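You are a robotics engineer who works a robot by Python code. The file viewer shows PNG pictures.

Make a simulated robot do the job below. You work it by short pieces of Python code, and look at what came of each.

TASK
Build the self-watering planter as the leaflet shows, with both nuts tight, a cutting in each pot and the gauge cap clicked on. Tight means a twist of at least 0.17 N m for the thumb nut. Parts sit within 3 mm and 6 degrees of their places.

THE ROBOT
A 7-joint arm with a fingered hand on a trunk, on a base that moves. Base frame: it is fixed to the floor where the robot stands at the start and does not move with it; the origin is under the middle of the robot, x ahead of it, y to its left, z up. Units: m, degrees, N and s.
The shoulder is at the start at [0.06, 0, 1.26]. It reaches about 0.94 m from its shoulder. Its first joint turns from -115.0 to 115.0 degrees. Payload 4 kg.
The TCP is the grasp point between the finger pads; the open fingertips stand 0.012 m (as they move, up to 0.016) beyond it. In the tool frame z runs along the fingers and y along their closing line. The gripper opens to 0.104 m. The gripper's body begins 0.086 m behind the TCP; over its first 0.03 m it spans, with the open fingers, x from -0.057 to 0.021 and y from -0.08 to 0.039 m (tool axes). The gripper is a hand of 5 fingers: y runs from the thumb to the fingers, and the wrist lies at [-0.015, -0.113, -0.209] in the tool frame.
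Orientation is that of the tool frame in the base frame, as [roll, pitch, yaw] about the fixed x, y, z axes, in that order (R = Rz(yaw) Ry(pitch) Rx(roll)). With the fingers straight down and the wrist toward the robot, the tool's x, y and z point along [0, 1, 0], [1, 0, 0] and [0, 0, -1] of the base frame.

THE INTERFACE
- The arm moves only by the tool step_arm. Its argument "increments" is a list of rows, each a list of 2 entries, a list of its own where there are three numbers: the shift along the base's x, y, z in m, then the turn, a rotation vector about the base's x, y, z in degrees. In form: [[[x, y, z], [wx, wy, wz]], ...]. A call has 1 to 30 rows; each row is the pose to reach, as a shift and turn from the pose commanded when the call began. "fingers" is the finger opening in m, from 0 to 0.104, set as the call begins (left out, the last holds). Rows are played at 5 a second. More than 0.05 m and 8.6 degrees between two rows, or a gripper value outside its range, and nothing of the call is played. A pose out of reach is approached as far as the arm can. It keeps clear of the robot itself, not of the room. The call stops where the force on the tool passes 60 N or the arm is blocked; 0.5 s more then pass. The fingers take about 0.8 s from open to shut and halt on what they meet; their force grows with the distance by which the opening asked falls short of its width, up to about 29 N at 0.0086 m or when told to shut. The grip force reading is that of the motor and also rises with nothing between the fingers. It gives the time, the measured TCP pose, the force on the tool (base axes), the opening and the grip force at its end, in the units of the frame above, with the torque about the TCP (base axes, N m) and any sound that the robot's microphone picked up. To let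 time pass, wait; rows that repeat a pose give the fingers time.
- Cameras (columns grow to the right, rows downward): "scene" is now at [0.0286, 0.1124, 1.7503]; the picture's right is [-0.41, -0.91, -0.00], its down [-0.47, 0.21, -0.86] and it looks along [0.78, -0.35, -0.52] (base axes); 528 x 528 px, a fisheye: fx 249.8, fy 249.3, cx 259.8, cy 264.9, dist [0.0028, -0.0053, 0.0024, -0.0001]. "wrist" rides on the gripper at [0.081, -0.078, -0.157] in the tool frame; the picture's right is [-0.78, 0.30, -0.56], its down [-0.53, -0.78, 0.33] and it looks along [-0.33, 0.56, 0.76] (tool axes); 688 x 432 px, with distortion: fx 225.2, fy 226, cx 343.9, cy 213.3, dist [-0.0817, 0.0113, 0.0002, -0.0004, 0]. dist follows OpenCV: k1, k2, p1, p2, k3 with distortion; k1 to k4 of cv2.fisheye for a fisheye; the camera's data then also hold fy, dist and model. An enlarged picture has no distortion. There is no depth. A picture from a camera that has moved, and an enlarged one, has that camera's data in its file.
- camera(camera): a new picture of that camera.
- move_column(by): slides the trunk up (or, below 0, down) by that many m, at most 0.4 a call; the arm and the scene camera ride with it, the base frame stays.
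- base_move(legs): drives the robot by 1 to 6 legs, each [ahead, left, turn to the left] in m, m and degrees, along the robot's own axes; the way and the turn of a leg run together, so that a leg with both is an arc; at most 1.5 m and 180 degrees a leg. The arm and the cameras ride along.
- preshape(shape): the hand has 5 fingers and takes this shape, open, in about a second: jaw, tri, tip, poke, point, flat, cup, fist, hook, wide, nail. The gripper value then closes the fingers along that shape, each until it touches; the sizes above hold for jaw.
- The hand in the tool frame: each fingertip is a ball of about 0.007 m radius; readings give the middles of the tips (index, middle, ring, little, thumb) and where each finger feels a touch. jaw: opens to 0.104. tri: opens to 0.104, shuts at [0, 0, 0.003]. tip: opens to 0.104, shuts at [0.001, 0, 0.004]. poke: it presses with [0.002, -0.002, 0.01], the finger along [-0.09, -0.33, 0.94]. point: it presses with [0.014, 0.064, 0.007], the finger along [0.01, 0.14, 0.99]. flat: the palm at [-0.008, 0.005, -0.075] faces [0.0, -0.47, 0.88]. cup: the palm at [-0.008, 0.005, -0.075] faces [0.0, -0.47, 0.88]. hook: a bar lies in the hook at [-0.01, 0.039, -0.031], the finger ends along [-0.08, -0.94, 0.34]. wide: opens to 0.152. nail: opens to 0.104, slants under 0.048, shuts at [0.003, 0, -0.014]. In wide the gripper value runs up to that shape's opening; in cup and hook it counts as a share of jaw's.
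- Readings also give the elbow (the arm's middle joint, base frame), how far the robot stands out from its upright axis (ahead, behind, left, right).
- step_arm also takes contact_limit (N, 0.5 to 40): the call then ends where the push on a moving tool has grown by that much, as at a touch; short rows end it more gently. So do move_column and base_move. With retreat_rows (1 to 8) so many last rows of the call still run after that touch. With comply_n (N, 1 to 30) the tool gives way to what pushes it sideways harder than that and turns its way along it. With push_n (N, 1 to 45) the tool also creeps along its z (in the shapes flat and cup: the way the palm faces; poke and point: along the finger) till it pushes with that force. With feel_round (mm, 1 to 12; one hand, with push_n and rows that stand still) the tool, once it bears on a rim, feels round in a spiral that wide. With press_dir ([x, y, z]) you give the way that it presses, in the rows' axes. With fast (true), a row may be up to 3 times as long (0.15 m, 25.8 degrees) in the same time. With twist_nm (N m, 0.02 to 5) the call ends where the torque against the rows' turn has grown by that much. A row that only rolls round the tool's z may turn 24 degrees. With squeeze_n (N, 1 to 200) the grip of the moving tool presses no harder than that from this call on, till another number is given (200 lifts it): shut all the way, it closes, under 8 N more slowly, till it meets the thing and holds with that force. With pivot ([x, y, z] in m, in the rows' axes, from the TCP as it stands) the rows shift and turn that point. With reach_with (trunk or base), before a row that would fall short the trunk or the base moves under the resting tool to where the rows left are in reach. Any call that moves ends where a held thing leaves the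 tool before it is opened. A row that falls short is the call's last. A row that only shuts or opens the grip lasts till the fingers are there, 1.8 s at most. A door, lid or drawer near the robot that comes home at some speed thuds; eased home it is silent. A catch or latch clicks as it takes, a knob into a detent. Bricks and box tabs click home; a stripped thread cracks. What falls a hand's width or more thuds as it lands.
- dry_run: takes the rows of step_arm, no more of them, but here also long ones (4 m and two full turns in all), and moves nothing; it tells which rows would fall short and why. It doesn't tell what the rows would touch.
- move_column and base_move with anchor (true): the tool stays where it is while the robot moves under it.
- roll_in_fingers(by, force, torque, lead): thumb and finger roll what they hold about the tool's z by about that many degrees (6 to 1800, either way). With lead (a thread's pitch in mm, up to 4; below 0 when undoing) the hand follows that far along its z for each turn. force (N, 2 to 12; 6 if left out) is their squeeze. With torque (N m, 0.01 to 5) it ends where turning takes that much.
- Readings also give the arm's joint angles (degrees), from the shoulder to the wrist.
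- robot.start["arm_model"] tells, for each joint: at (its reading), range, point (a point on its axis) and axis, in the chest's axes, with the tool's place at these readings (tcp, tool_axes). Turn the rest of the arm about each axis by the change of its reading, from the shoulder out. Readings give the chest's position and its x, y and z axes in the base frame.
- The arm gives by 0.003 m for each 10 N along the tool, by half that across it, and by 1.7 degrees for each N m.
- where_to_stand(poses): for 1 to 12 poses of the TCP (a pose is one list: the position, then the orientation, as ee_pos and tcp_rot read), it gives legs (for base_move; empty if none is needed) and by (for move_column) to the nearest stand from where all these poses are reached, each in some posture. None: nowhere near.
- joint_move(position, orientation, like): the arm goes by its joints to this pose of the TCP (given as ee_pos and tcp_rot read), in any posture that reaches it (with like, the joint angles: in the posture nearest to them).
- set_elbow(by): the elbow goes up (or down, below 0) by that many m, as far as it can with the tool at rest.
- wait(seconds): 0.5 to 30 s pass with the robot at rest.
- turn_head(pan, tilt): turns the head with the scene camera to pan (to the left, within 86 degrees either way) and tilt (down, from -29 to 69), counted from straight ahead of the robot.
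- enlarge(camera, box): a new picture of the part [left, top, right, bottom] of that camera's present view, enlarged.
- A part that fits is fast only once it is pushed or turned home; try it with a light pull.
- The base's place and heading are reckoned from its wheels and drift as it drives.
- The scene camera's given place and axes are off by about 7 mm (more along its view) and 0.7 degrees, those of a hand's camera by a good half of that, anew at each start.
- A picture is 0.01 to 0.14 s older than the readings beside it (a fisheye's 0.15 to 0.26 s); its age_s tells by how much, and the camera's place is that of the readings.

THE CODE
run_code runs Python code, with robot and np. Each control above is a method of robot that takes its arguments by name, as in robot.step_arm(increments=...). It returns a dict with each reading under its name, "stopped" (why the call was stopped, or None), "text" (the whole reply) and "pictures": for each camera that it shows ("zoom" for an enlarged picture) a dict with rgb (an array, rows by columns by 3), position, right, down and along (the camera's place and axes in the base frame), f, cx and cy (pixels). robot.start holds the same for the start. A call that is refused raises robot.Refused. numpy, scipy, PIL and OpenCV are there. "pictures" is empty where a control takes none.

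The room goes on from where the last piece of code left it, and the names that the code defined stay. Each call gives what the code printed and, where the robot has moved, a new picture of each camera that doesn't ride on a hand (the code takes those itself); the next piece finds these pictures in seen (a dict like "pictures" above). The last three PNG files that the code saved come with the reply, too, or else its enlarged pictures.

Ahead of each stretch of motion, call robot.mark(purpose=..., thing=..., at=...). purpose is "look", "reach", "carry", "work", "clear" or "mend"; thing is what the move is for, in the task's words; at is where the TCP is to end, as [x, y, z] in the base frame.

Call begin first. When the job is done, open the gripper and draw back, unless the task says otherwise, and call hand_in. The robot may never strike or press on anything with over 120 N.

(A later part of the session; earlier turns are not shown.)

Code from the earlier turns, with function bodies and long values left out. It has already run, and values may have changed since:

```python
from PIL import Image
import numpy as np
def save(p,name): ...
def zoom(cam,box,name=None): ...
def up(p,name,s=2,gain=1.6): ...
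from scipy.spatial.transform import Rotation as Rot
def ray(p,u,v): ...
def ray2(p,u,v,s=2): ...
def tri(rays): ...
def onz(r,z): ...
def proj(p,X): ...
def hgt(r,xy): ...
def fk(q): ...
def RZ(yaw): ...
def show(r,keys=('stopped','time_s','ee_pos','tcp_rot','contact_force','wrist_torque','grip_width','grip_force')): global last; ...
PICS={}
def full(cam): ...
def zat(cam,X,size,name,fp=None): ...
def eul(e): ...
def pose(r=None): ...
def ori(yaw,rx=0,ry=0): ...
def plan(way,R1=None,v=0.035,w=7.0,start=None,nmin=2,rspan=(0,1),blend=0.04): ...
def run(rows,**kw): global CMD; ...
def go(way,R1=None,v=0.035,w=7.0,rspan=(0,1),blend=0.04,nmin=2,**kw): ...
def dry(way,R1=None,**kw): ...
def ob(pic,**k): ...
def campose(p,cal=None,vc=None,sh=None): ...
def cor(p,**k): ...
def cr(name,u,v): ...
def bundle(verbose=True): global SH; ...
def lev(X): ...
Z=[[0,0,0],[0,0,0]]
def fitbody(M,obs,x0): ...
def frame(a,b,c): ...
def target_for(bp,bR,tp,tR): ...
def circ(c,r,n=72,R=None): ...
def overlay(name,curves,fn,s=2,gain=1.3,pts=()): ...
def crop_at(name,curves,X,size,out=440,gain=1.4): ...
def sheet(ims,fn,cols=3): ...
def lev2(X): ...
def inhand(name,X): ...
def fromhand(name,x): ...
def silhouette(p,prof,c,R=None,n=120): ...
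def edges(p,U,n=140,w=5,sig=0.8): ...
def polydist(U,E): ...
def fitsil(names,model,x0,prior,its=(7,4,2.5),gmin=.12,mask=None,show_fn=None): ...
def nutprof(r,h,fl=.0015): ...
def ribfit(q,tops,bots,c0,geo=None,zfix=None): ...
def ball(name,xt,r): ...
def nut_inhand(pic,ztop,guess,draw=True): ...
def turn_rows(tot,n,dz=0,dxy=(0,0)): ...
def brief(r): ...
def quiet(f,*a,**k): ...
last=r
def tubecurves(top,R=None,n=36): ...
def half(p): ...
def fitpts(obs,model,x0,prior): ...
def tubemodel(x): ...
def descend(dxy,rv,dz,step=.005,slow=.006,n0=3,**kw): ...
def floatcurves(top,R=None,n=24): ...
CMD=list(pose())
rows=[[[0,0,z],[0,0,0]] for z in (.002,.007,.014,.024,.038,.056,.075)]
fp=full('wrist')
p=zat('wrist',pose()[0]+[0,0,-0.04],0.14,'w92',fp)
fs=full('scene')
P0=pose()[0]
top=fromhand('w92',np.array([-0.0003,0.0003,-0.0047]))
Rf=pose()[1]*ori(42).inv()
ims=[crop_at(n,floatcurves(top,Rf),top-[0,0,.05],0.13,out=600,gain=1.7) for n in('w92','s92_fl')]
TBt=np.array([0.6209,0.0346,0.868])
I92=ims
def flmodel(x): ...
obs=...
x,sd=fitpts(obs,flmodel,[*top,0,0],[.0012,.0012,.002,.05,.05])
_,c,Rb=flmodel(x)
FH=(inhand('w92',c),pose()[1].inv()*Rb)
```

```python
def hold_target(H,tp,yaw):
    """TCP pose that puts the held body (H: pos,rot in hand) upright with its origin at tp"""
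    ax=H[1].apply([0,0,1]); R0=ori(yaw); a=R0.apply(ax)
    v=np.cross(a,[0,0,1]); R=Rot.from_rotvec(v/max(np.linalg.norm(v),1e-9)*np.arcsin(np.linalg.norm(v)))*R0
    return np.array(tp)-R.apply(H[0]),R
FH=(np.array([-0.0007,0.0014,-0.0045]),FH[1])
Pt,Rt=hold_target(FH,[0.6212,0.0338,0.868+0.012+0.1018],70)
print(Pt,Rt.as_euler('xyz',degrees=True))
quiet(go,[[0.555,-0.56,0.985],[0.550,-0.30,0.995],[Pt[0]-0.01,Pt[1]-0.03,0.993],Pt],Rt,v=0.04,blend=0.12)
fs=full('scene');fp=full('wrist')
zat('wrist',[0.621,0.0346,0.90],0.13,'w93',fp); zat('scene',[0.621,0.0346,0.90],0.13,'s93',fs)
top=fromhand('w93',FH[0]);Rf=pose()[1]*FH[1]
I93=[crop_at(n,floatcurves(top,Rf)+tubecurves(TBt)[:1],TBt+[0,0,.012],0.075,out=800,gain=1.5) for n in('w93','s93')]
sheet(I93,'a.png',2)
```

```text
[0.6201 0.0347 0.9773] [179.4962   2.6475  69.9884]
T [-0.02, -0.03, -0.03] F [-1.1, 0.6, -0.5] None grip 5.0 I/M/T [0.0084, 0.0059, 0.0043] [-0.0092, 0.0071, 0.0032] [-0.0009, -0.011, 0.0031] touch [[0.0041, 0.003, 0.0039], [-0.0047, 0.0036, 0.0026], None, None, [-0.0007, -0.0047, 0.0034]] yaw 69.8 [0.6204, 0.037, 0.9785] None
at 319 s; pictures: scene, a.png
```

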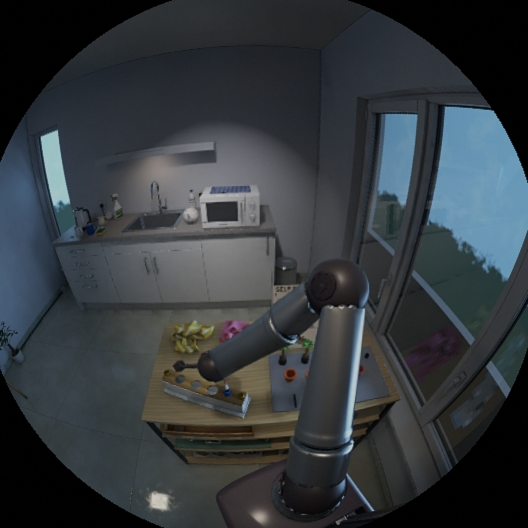

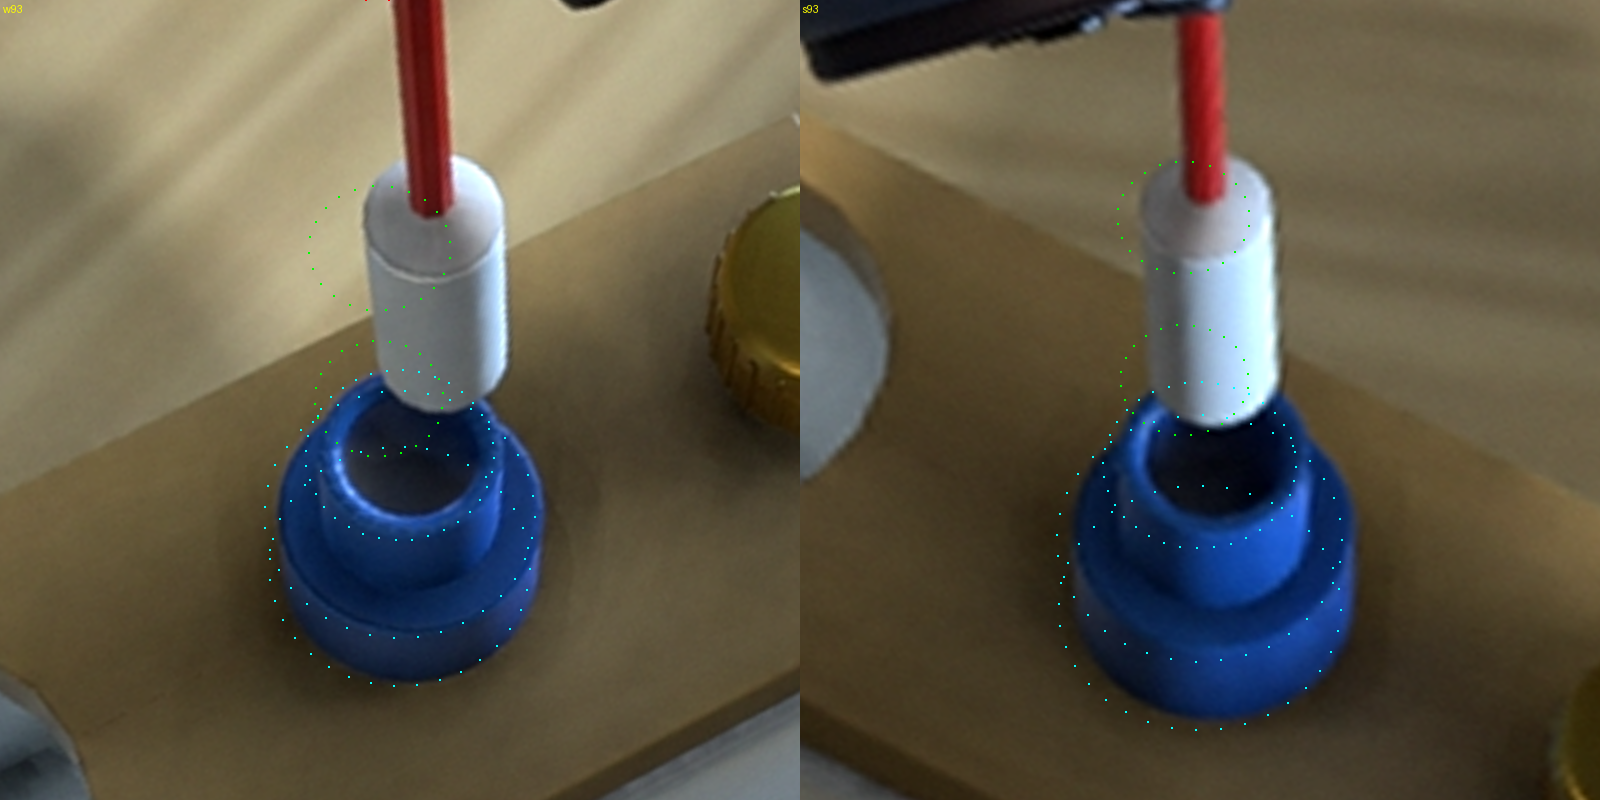

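```python
def tbmodel(x): return {'spig':[(.00915,0),(.00915,-.0137)],'collar':[(.0137,-.0137),(.0137,-.0271)]},np.array(x[:3]),None
def flmodel(x):
    R=Rot.from_rotvec([x[3],x[4],0]); 
    return {'body':[(.0060,0.0291),(.0060,0)]},np.array(x[:3]),R
ot=[(I93[0].q,'collar',[(278,525),(544,515),(412,682),(300,455),(310,640),(510,640)]),(I93[0].q,'spig',[(320,445),(504,445),(345,390)]),
    (I93[1].q,'collar',[(272,535),(555,535),(412,718),(310,675),(518,672)]),(I93[1].q,'spig',[(324,450),(509,450),(345,405)])]
xt,sd=fitpts(ot,tbmodel,TBt,[.003,.003,.003]);print(xt,sd)
of=[(I93[0].q,'body',[(363,215),(505,215),(450,153),(378,360),(442,413),(509,350),(490,394)]),
    (I93[1].q,'body',[(340,208),(473,208),(425,155),(352,378),(417,429),(481,372)])]
xf,sd=fitpts(of,flmodel,[.621,.034,.881,0,0],[.005,.005,.003,.06,.06]);print(xf,sd,np.degrees(xf[3:]))
print('bottom - tube',(xf[:3]-xt)*1000)
tp=fromhand('w93',[-.0007,.0,.0035]);print('grip point',tp,'lean from grip',np.degrees((xf[:2]-tp[:2])/(tp[2]-xf[2])))
```

```text
res [-0.4 -1.4  3.3 -7.3  3.2  2.2 -1.5 -1.3 -2.3 -1.5 -0.1 -9.1 -8.6 -8.1 -3.7  1.2  1.2]
[0.6201 0.0335 0.8688] [0.0002 0.0001 0.0007]
res [-0.3 -1.8 -7.6 -1.7 -1.3  1.1 -0.5 -0.7  0.7 -0.8  0.8 -1.9 -1. ]
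[ 0.6173  0.0334  0.8896 -0.0396  0.016 ] [0.0002 0.0002 0.0004 0.0071 0.0079] [-2.2696  0.9189]
bottom - tube [-2.7526 -0.0773 20.8461]
grip point [0.6202 0.0362 0.975 ] lean from grip [-1.9145 -1.8584]
at 319 s; pictures: none, as the robot has not moved
```

```python
fs=full('scene');fp=full('wrist')
zat('wrist',[0.621,0.0346,0.91],0.13,'w94',fp); zat('scene',[0.621,0.0346,0.90],0.13,'s94',fs)
print(fs.get('age_s'),fp.get('age_s'),fp['position'],PICS['w93']['position'])
top=fromhand('w94',FH[0]);Rf=pose()[1]*FH[1]
I94=[crop_at(n,floatcurves(top,Rf)+tubecurves(TBt)[:1],TBt+[0,0,.012],0.075,out=800,gain=1.5) for n in('w94','s94')]
sheet(I94,'a.png',2)
p=zat('wrist',[0.621,0.0346,0.94],0.14,'w94b',fp);up(p,'b.png',2,1.5)
```

```text
0.231 0.05 [0.5739 0.1476 1.129 ] [0.5739 0.1476 1.129 ]
at 319 s; pictures: a.png, b.png
```

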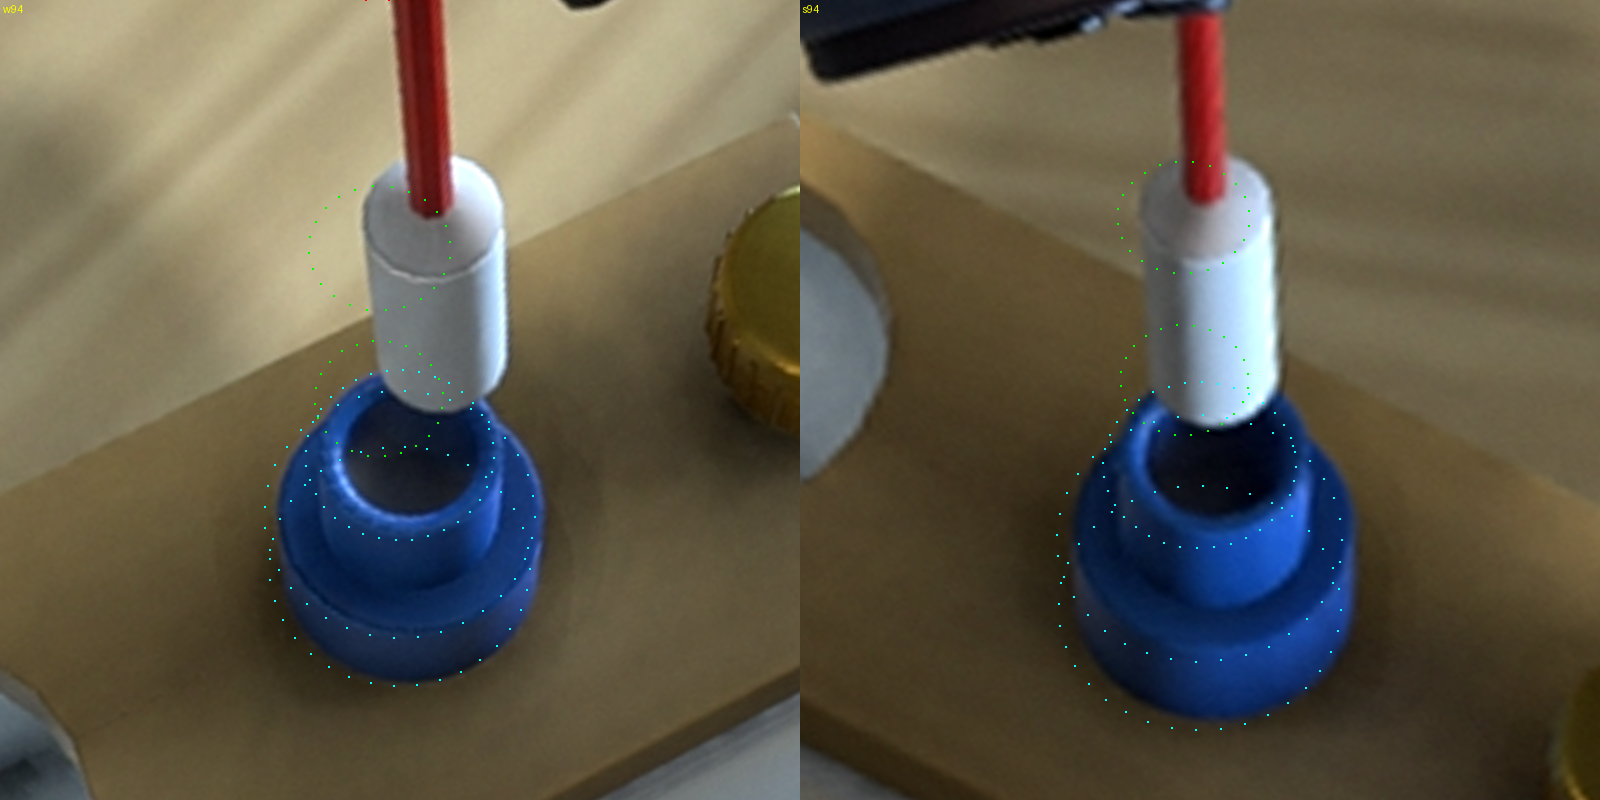

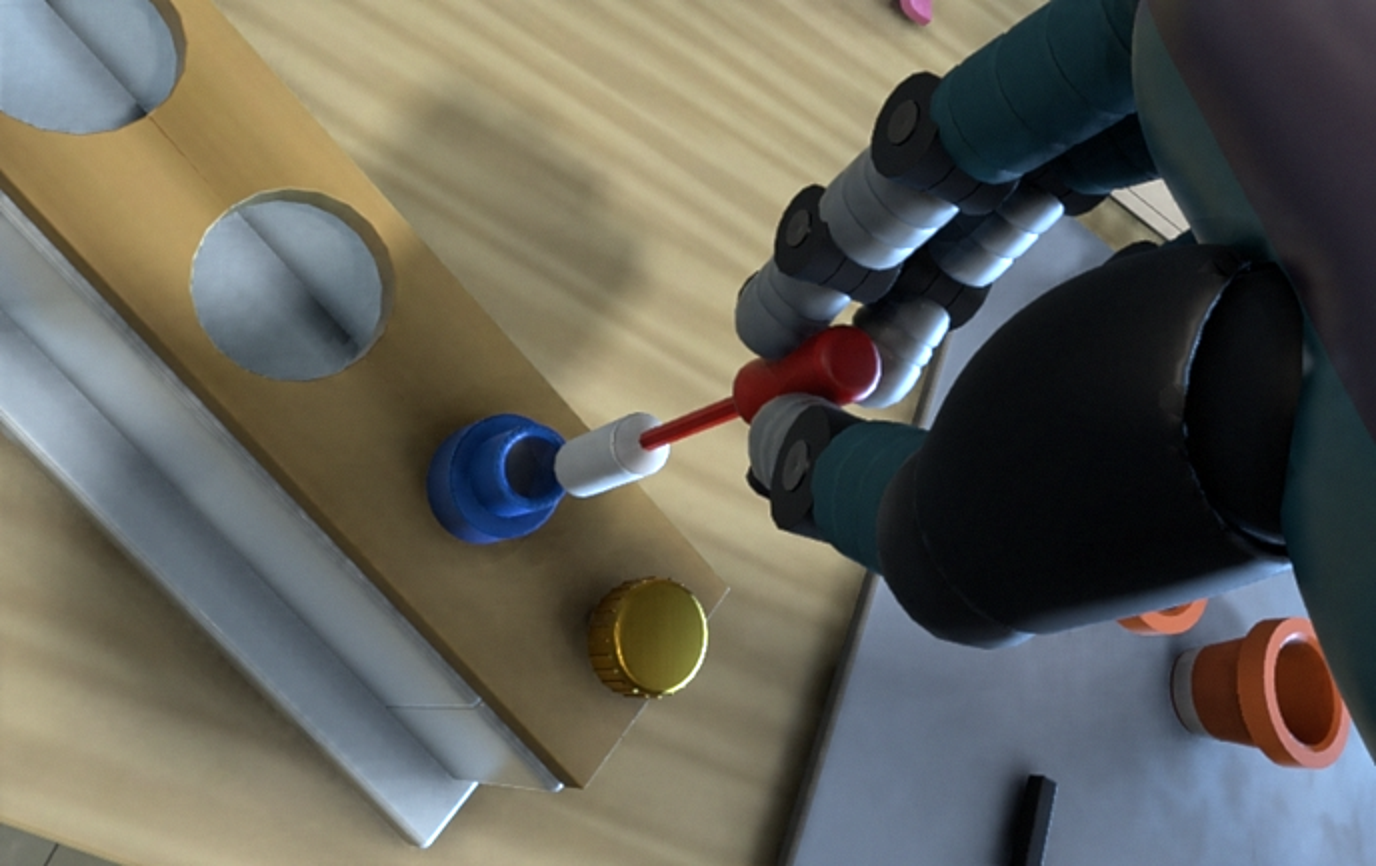

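```python
def qray(q,u,v):
    d=q['along']+q['right']*(u-q['cx'])/q['f']+q['down']*(v-q['cy'])/q['f'];return q['position'],d/np.linalg.norm(d)
def inter(rs):
    A=sum(np.eye(3)-np.outer(d,d) for o,d in rs);b=sum((np.eye(3)-np.outer(d,d))@o for o,d in rs);X=np.linalg.solve(A,b)
    return X,[round(float(np.linalg.norm(np.cross(X-o,d)))*1000,2) for o,d in rs]
qw,qs=I94[0].q,I94[1].q
for nm,a,b in(('tube top',(412,446),(416,453)),('collar bottom',(411,563),(413,598)),('float bottom',(443,354),(416,374)),('white top rim',(434,215),(406,208)),('rod foot',(431,196),(405,186))):
    X,r=inter([qray(qw,*a),qray(qs,*b)]);print(nm,X,r)
def hray(name,o,d):
    p=PICS[name]['tcp'];R=eul(p[1]);return R.inv().apply(o-p[0]),R.inv().apply(d)
for n,q,uv in(('w92',I92[0].q,(291.5,403)),('w94',qw,(443,354))):
    o,d=hray(n,*qray(q,*uv))
    print(n,[np.round((o+d*(z-o[2])/d[2])*1000,1) for z in(.090,.094,.097)])
for n,q,uv in(('w92',I92[0].q,(293,349)),('w94',qw,(434,215))):
    o,d=hray(n,*qray(q,*uv))
    print(n,[np.round((o+d*(z-o[2])/d[2])*1000,1) for z in(.060,.064,.068)])
print(last['ee_pos'],last['tcp_rot'])
```

```text
tube top [0.6202 0.0335 0.8699] [0.71, 0.71]
collar bottom [0.6201 0.034  0.8426] [0.85, 0.85]
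float bottom [0.617  0.0337 0.8906] [0.04, 0.04]
white top rim [0.618  0.0347 0.9176] [0.44, 0.44]
rod foot [0.6183 0.0348 0.9208] [0.51, 0.51]
w92 [array([ 4.6, -0.9, 90. ]), array([ 3.3,  0.4, 94. ]), array([ 2.4,  1.3, 97. ])]
w94 [array([-1. , -3.1, 90. ]), array([-2.3, -1.9, 94. ]), array([-3.3, -0.9, 97. ])]
w92 [array([ 4.1, -1.4, 60. ]), array([ 2.7,  0.1, 64. ]), array([ 1.2,  1.5, 68. ])]
w94 [array([ 0.3, -3.4, 60. ]), array([-1.2, -2. , 64. ]), array([-2.7, -0.6, 68. ])]
[0.6204, 0.037, 0.9785] [178.9, 2.6, 69.8]
at 319 s; pictures: none, as the robot has not moved
```

```python
def axisH(bot,grip):
    a=np.array(grip)-np.array(bot);a/=np.linalg.norm(a)   # body's up in the hand
    R0=Rot.from_rotvec([np.pi,0,0]);z=R0.apply([0,0,1]);v=np.cross(z,a)
    return np.array(bot),Rot.from_rotvec(v)*R0
FH=axisH([-.002,-.0022,.093],[-.0007,.0005,.0035])
bp=fromhand('w94',FH[0]);bR=pose()[1]*FH[1];print(bp)
ax=bR.apply([0,0,1]);dRr=Rot.from_rotvec(np.cross(ax,[0,0,1]))
Pt,Rt=target_for(bp,bR,np.array([0.6203,0.0338,0.8775]),dRr*bR);print(Pt-CMD[0],Rt.as_euler('xyz',degrees=True))
quiet(go,[Pt],Rt,nmin=4)
def look_tube(k,z=.006,size=.06):
    fs=full('scene');fp=full('wrist')
    zat('wrist',TBt+[0,0,.02],0.11,'w%d'%k,fp); zat('scene',TBt+[0,0,.02],0.11,'s%d'%k,fs)
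    I=[crop_at(n%k,[],TBt+[0,0,z],size,out=800,gain=1.5) for n in('w%d','s%d')]
    sheet(I,'a.png',2);return I
I95=look_tube(95)
```

```text
[0.6179 0.0313 0.8857]
[-0.0004 -0.0024 -0.008 ] [178.8577  -0.7799  69.9779]
T [0.01, 0.0, 0.0] F [0.3, 0.6, -0.1] None grip 5.0 I/M/T [0.0095, 0.0065, 0.0036] [-0.0093, 0.0086, 0.0026] [-0.0009, -0.011, 0.0031] touch [[0.0053, 0.0042, 0.0039], [-0.005, 0.0053, 0.0029], None, None, [-0.0013, -0.0049, 0.0035]] yaw 69.9 [0.6209, 0.0317, 0.9698] None
at 320 s; pictures: scene, a.png
```

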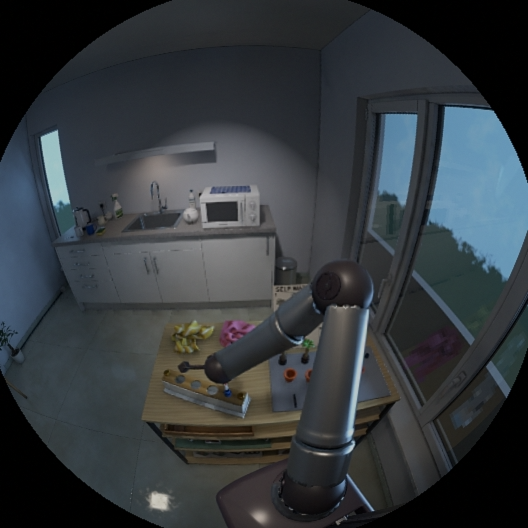

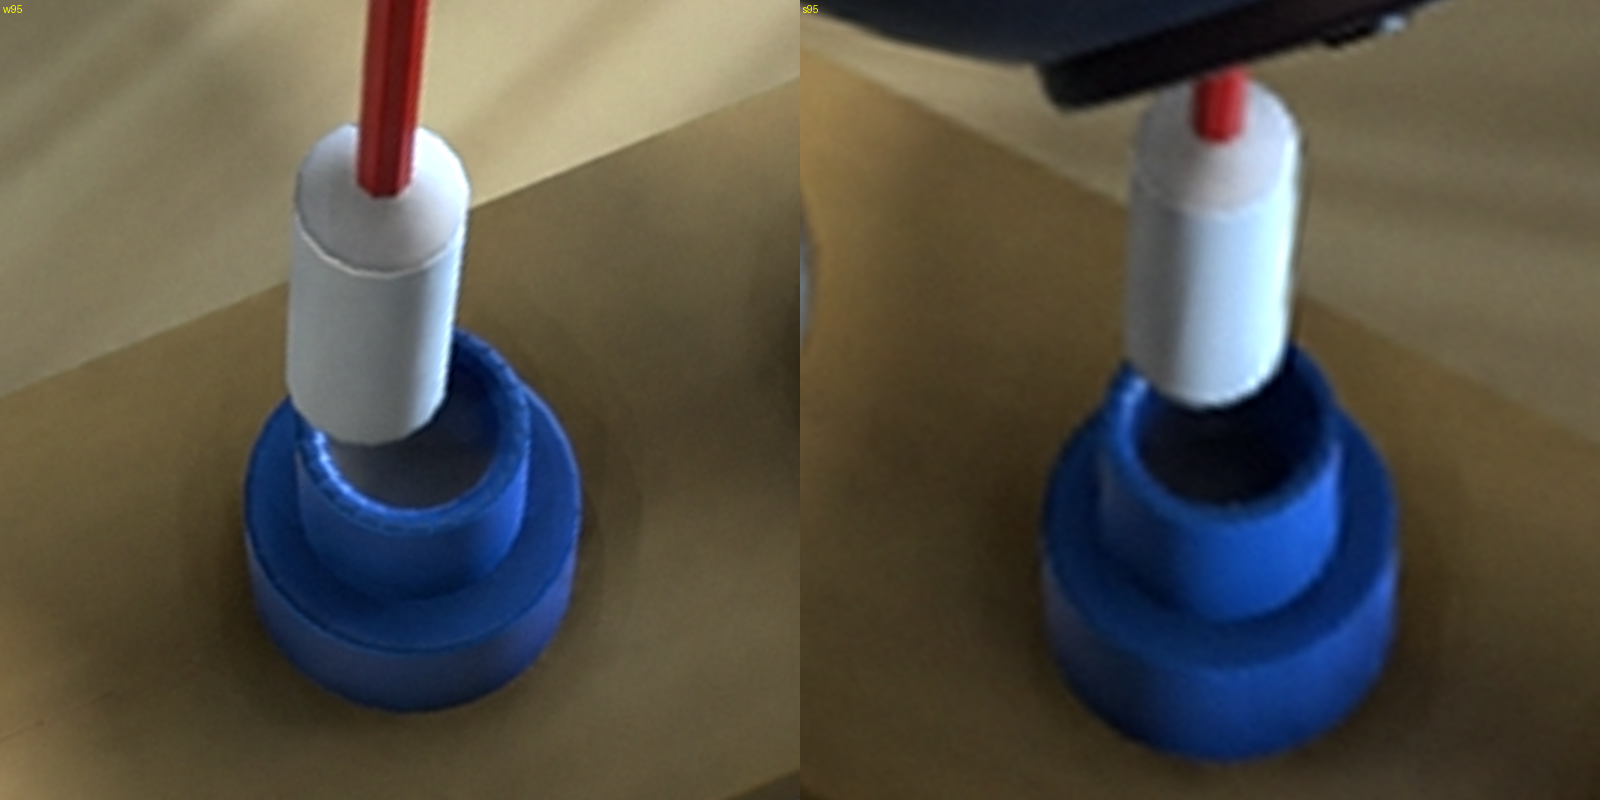

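```python
qw,qs=I95[0].q,I95[1].q
res={}
for nm,a,b in(('tube top',(412,428),(420,425)),('float bottom',(367,372),(405,340)),('white top rim',(382,197),(419,146))):
    X,r=inter([qray(qw,*a),qray(qs,*b)]);print(nm,X,r,inhand('w95',X)*1000);res[nm]=X
o,d=hray('w95',*qray(qw,367,372))
print([np.round((o+d*(z-o[2])/d[2])*1000,1) for z in(.090,.094,.097)])
print(last['ee_pos'],last['tcp_rot'],CMD[0],CMD[1].as_euler('xyz',degrees=True))
```

```text
tube top [0.6205 0.0337 0.8694] [0.88, 0.88] [  0.1223  -3.8748 100.3517]
float bottom [0.624  0.0341 0.8764] [0.64, 0.64] [ 1.86   -0.5115 93.4392]
white top rim [0.6231 0.0333 0.9046] [0.86, 0.86] [ 1.2448 -0.2655 65.2437]
[array([ 3.3, -2.2, 90. ]), array([ 2.1, -0.9, 94. ]), array([ 1.1,  0. , 97. ])]
[0.6209, 0.0317, 0.9698] [178.4, -0.9, 69.9] [0.6196 0.0323 0.9693] [178.8577  -0.7799  69.9779]
at 320 s; pictures: none, as the robot has not moved
```

```python
bp=res['float bottom'];g=fromhand('w95',[-.0003,.0008,.0035]);ax=(g-bp)/np.linalg.norm(g-bp);print(g,ax)
dRr=Rot.from_rotvec(np.cross(ax,[0,0,1])*0.7)
Pt,Rt=target_for(bp,Rot.identity(),res['tube top']+[0,0,.003],dRr);print(Pt-CMD[0],Rt.as_euler('xyz',degrees=True))
quiet(go,[Pt],Rt,nmin=4,fingers=0.0,squeeze_n=8)
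I96=look_tube(96)
```

```text
[0.6217 0.0312 0.9663] [-0.0262 -0.0327  0.9991]
[-0.0018  0.0017 -0.004 ] [179.3948   0.8118  69.9781]
T [0.0, 0.02, 0.02] F [-0.8, -0.6, -1.0] None grip 8.3 I/M/T [0.0077, 0.0071, 0.004] [-0.0094, 0.0083, 0.0041] [-0.0006, -0.0105, 0.0031] touch [[0.0054, 0.004, 0.0038], [-0.0047, 0.0051, 0.0028], None, None, [-0.0019, -0.0059, 0.0029]] yaw 69.9 [0.6197, 0.035, 0.9663] None
at 321 s; pictures: scene, a.png
```

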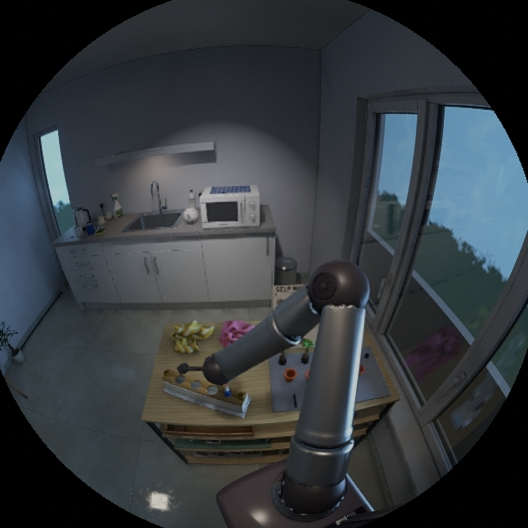

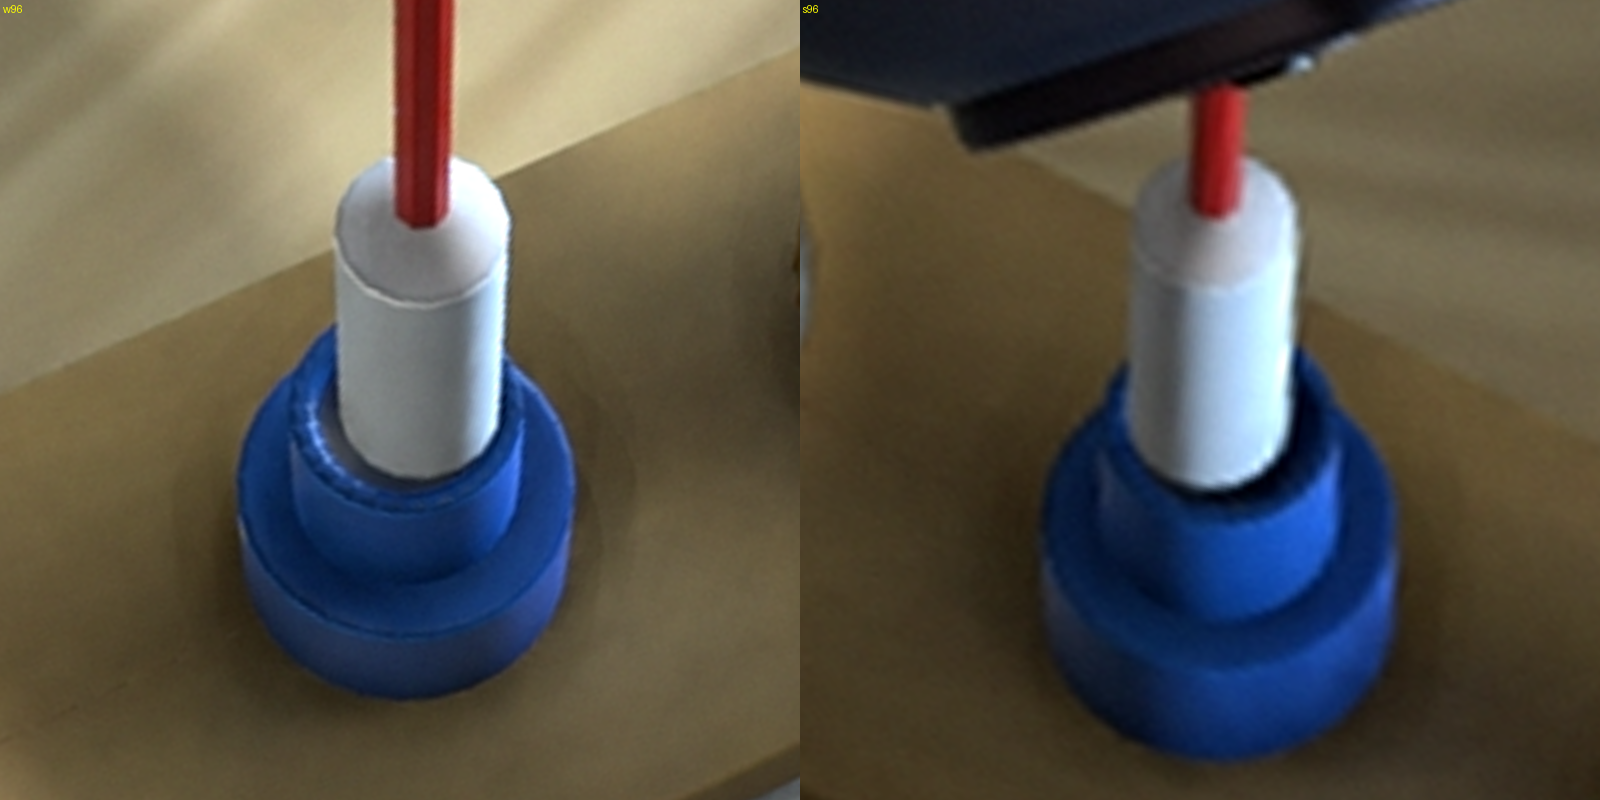

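```python
zs=[.0008,.002,.004,.006,.009]+list(np.arange(.014,.0791,.005))+[.0815,.083]
rows=[[[0.0012*min(1,(i+1)/2),-0.0008*min(1,(i+1)/2),float(-z)],[0,0,0]] for i,z in enumerate(zs)]
quiet(run,rows,contact_limit=2.5)
I97=look_tube(97,z=.012,size=.075)
```

```text
T [0.03, -0.05, 0.02] F [-0.1, 0.8, -0.5] None grip 8.1 I/M/T [0.0077, 0.0071, 0.004] [-0.0094, 0.0083, 0.0041] [-0.0006, -0.0105, 0.0031] touch [[0.0048, 0.0045, 0.0035], [-0.0048, 0.0058, 0.0035], None, None, [-0.0009, -0.0045, 0.0026]] yaw 69.9 [0.6193, 0.0334, 0.8837] None
at 326 s; pictures: scene, a.png
```

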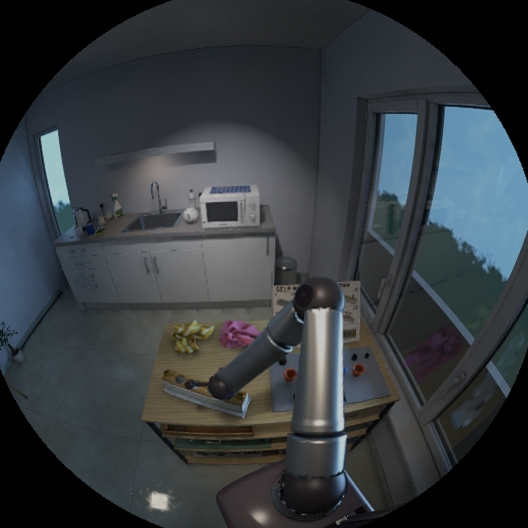

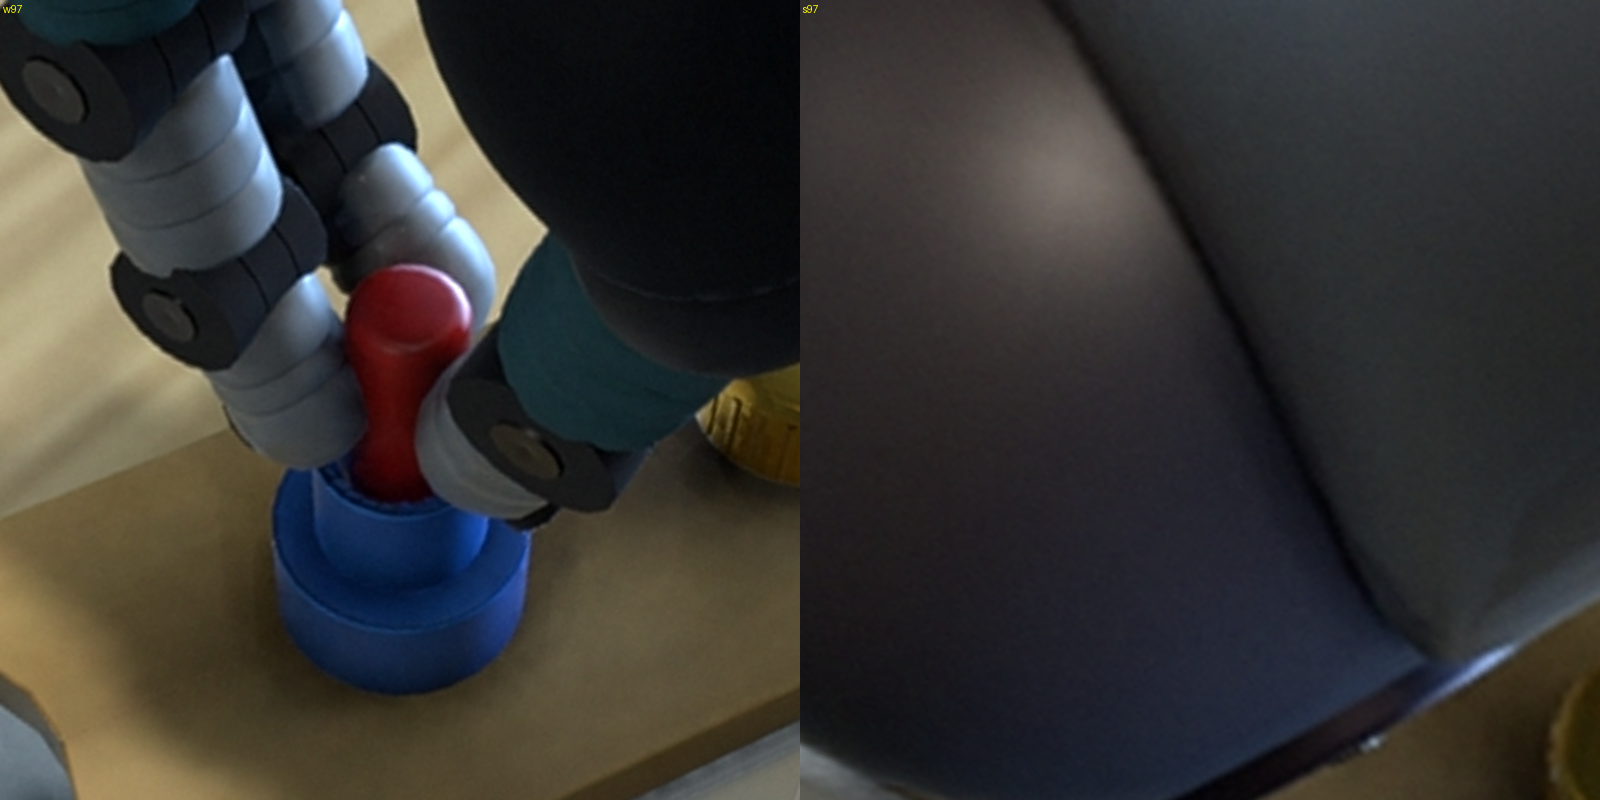

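```python
robot.mark(purpose='clear',thing='float',at=[0.619,0.033,0.915])
quiet(run,[Z,Z,[[0,0,.003],[0,0,0]],[[0,0,.012],[0,0,0]],[[0,0,.028],[0,0,0]]],fingers=0.046)
print(last['text'][:400])
I98=look_tube(98,z=.008,size=.075)
p=PICS['w47_cap'];up(p,'b.png',2,1.6)
```

```text
T [-0.02, 0.02, 0.0] F [0.0, 0.7, -0.5] None grip 0.0 I/M/T [0.0097, 0.0301, 0.0045] [-0.009, 0.0299, 0.0039] [-0.0007, -0.0314, 0.0032] touch None yaw 69.9 [0.6195, 0.0335, 0.9106] None
time_s: 328.4
ee_pos: [0.6195, 0.0335, 0.9106]
tcp_rot: [179.1, 0.8, 69.9]
contact_force: [0.0, 0.7, -0.5]
wrist_torque: [-0.02, 0.02, 0.0]
grip_width: 0.0469
grip_force: 0.0
shape: tri
fingertips: [[0.0097, 0.0301, 0.0045], [-0.009, 0.0299, 0.0039], [-0.0251, -0.0071, -0.0551], [-0.036, -0.0083, -0.0623], [-0.0007, -0.0314, 0.0032]]
joint angles: [29.3, 54.1, 46.2, 120.7, 57.8, -50.8, -54.6]
elbo
at 328 s; pictures: scene, a.png, b.png
```

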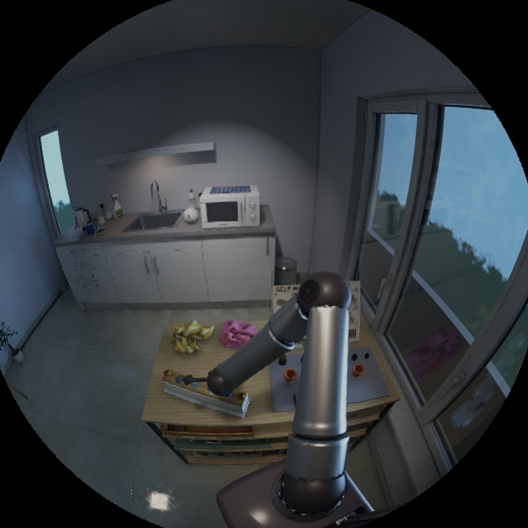

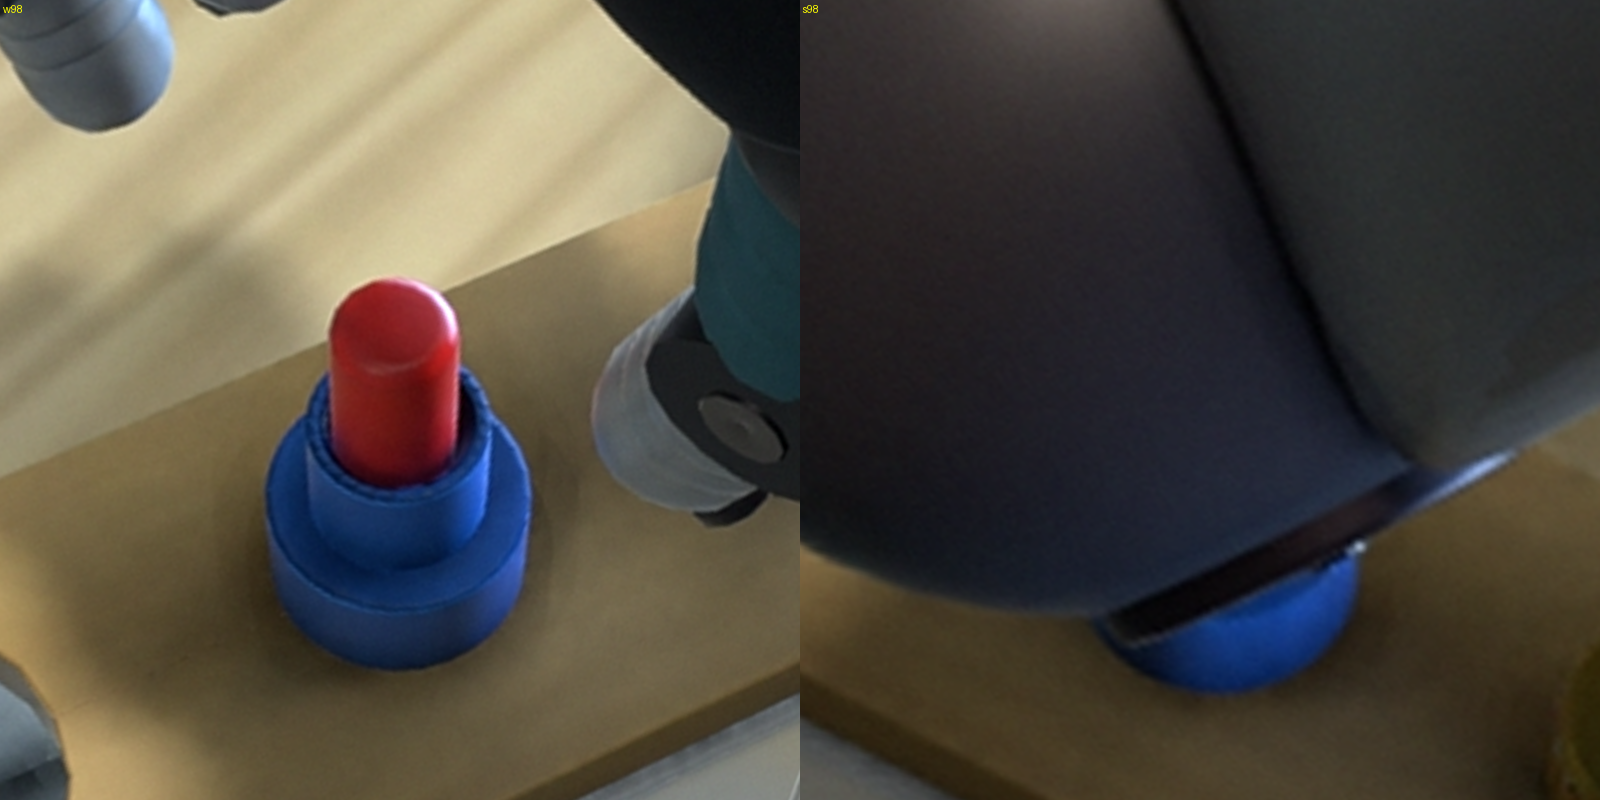

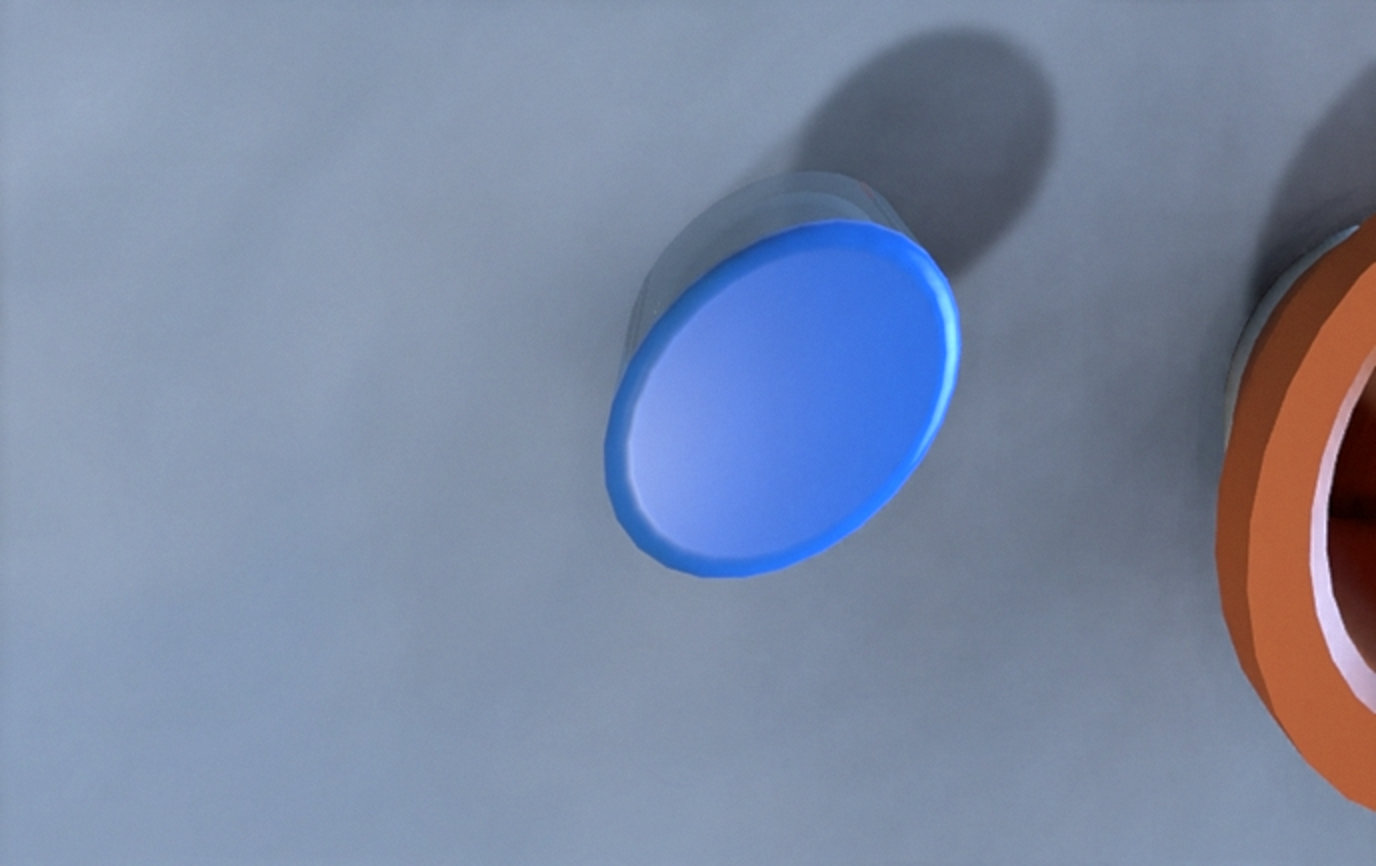

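```python
q=I98[0].q
o,d=qray(q,398,430); Xt=o+d*(0.8685-o[2])/d[2];print('tube top',Xt)
o,d=qray(q,395,328)
t=((Xt-o)[:2]@d[:2])/(d[:2]@d[:2]);print('float top',o+d*t)
top=np.array([Xt[0],Xt[1],0.8685])
sheet([crop_at('w98',tubecurves(top)[:1]+[np.vstack([circ(top+[0,0,h],.0061,36) for h in(.0165,)])],top+[0,0,.004],.05,out=700)],'a.png',1)
print([n for n in PICS if 'leaf' in n or n.startswith('L')], list(PICS)[:30])
import glob;print(sorted(glob.glob('*.png')))
```

```text
tube top [0.6215 0.0337 0.8685]
float top [0.6217 0.0338 0.8866]
[] ['A', 'B', 'C', 'T', 'T2', 'Cu', 'WA', 'WB', 's1_L', 's1_R', 's1_a', 's1_b', 's1_c', 's1_d', 'w1_a', 'w2_a', 'w2_b', 'w2_c', 'w2_d', 'w2_e', 'w2_f', 'w2_g', 'w2_h', 'w3_b', 'w3_a', 'w3_g', 'w4_b', 'w4_tube', 'w4_float', 'w4_pot2']
['a.png', 'b.png', 'c.png', 'leaf.png', 'mat.png', 'n.png', 'trough.png', 'w.png']
at 328 s; pictures: a.png
```

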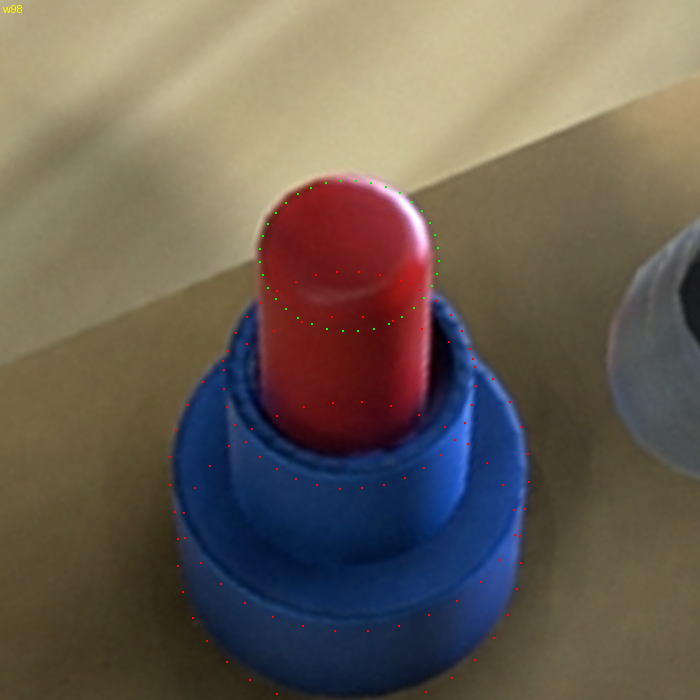

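View leaf.png

```text
The path leaf.png is not an absolute path, it should start with `/`. Maybe you meant /leaf.png?
```

```python
import os;print(os.getcwd())
CPt=np.array([0.5384,-0.4391,0.8144])
for yaw in (42,52,62):
    print(yaw);dry([[0.60,-0.02,0.935],[0.55,-0.38,0.91],[CPt[0],CPt[1],0.86],[CPt[0],CPt[1],0.804]],ori(yaw),v=0.045,blend=0.08)
Image.open('leaf.png').save('b.png')
```

```text
/workdir/runs/start0
42
every row is in reach
fingertips at the last pose, as now bent (base frame): [[0.565, -0.455, 0.801], [0.552, -0.467, 0.801], [0.515, -0.45, 0.86], [0.506, -0.457, 0.867], [0.518, -0.416, 0.802]]
52
every row is in reach
fingertips at the last pose, as now bent (base frame): [[0.568, -0.45, 0.801], [0.557, -0.464, 0.801], [0.517, -0.454, 0.86], [0.51, -0.462, 0.867], [0.514, -0.42, 0.802]]
62
every row is in reach
fingertips at the last pose, as now bent (base frame): [[0.569, -0.445, 0.801], [0.561, -0.461, 0.801], [0.52, -0.457, 0.86], [0.514, -0.467, 0.867], [0.511, -0.424, 0.802]]
at 328 s; pictures: scene, b.png
```

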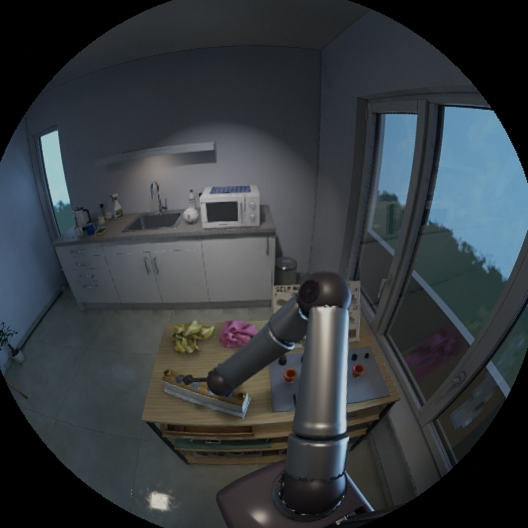

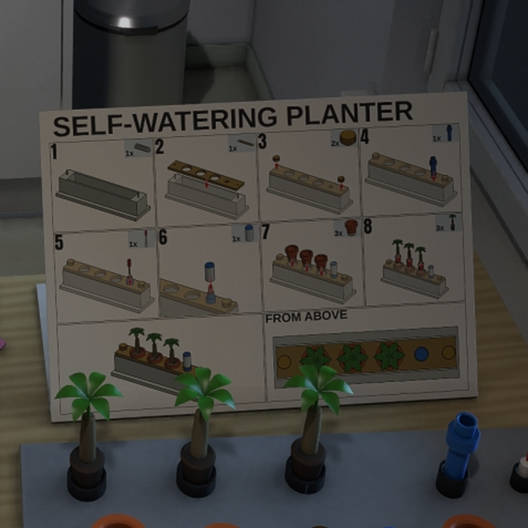

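```python
robot.mark(purpose='reach',thing='gauge cap',at=[CPt[0],CPt[1],0.80])
quiet(go,[[0.605,-0.03,0.925],[0.548,-0.39,0.89],[CPt[0],CPt[1],0.835]],ori(57),v=0.04,blend=0.08,fingers=0.048)
fs=full('scene');fp=full('wrist')
zat('wrist',CPt-[0,0,.02],0.09,'w99',fp); zat('scene',CPt-[0,0,.02],0.12,'s99',fs)
zat('wrist',[0.505,-0.491,0.80],0.10,'w99_p3',fp);zat('wrist',[0.5817,-0.3033,0.80],0.10,'w99_p2',fp)
zat('scene',[0.65,0.07,0.84],0.16,'s99_R',fs);zat('scene',[0.73,0.165,0.84],0.16,'s99_L',fs)
def capcurves(top,R=None,n=36):
    R=R or Rot.identity()
    return [np.vstack([circ(top+R.apply([0,0,-h]),r,n,R) for r,h in ((.0126,0.001),(.0126,.048))])]
I99=[crop_at(n,capcurves(CPt),CPt-[0,0,.024],0.07,out=700,gain=1.5) for n in('w99','s99')];sheet(I99,'a.png',2)
```

```text
T [-0.02, 0.0, 0.02] F [0.2, -0.4, 0.4] None grip 0.0 I/M/T [0.0091, 0.0314, 0.0036] [-0.009, 0.0315, 0.0045] [0.0006, -0.0323, 0.0032] touch None yaw 57.0 [0.5384, -0.4396, 0.8334] None
at 333 s; pictures: scene, a.png
```

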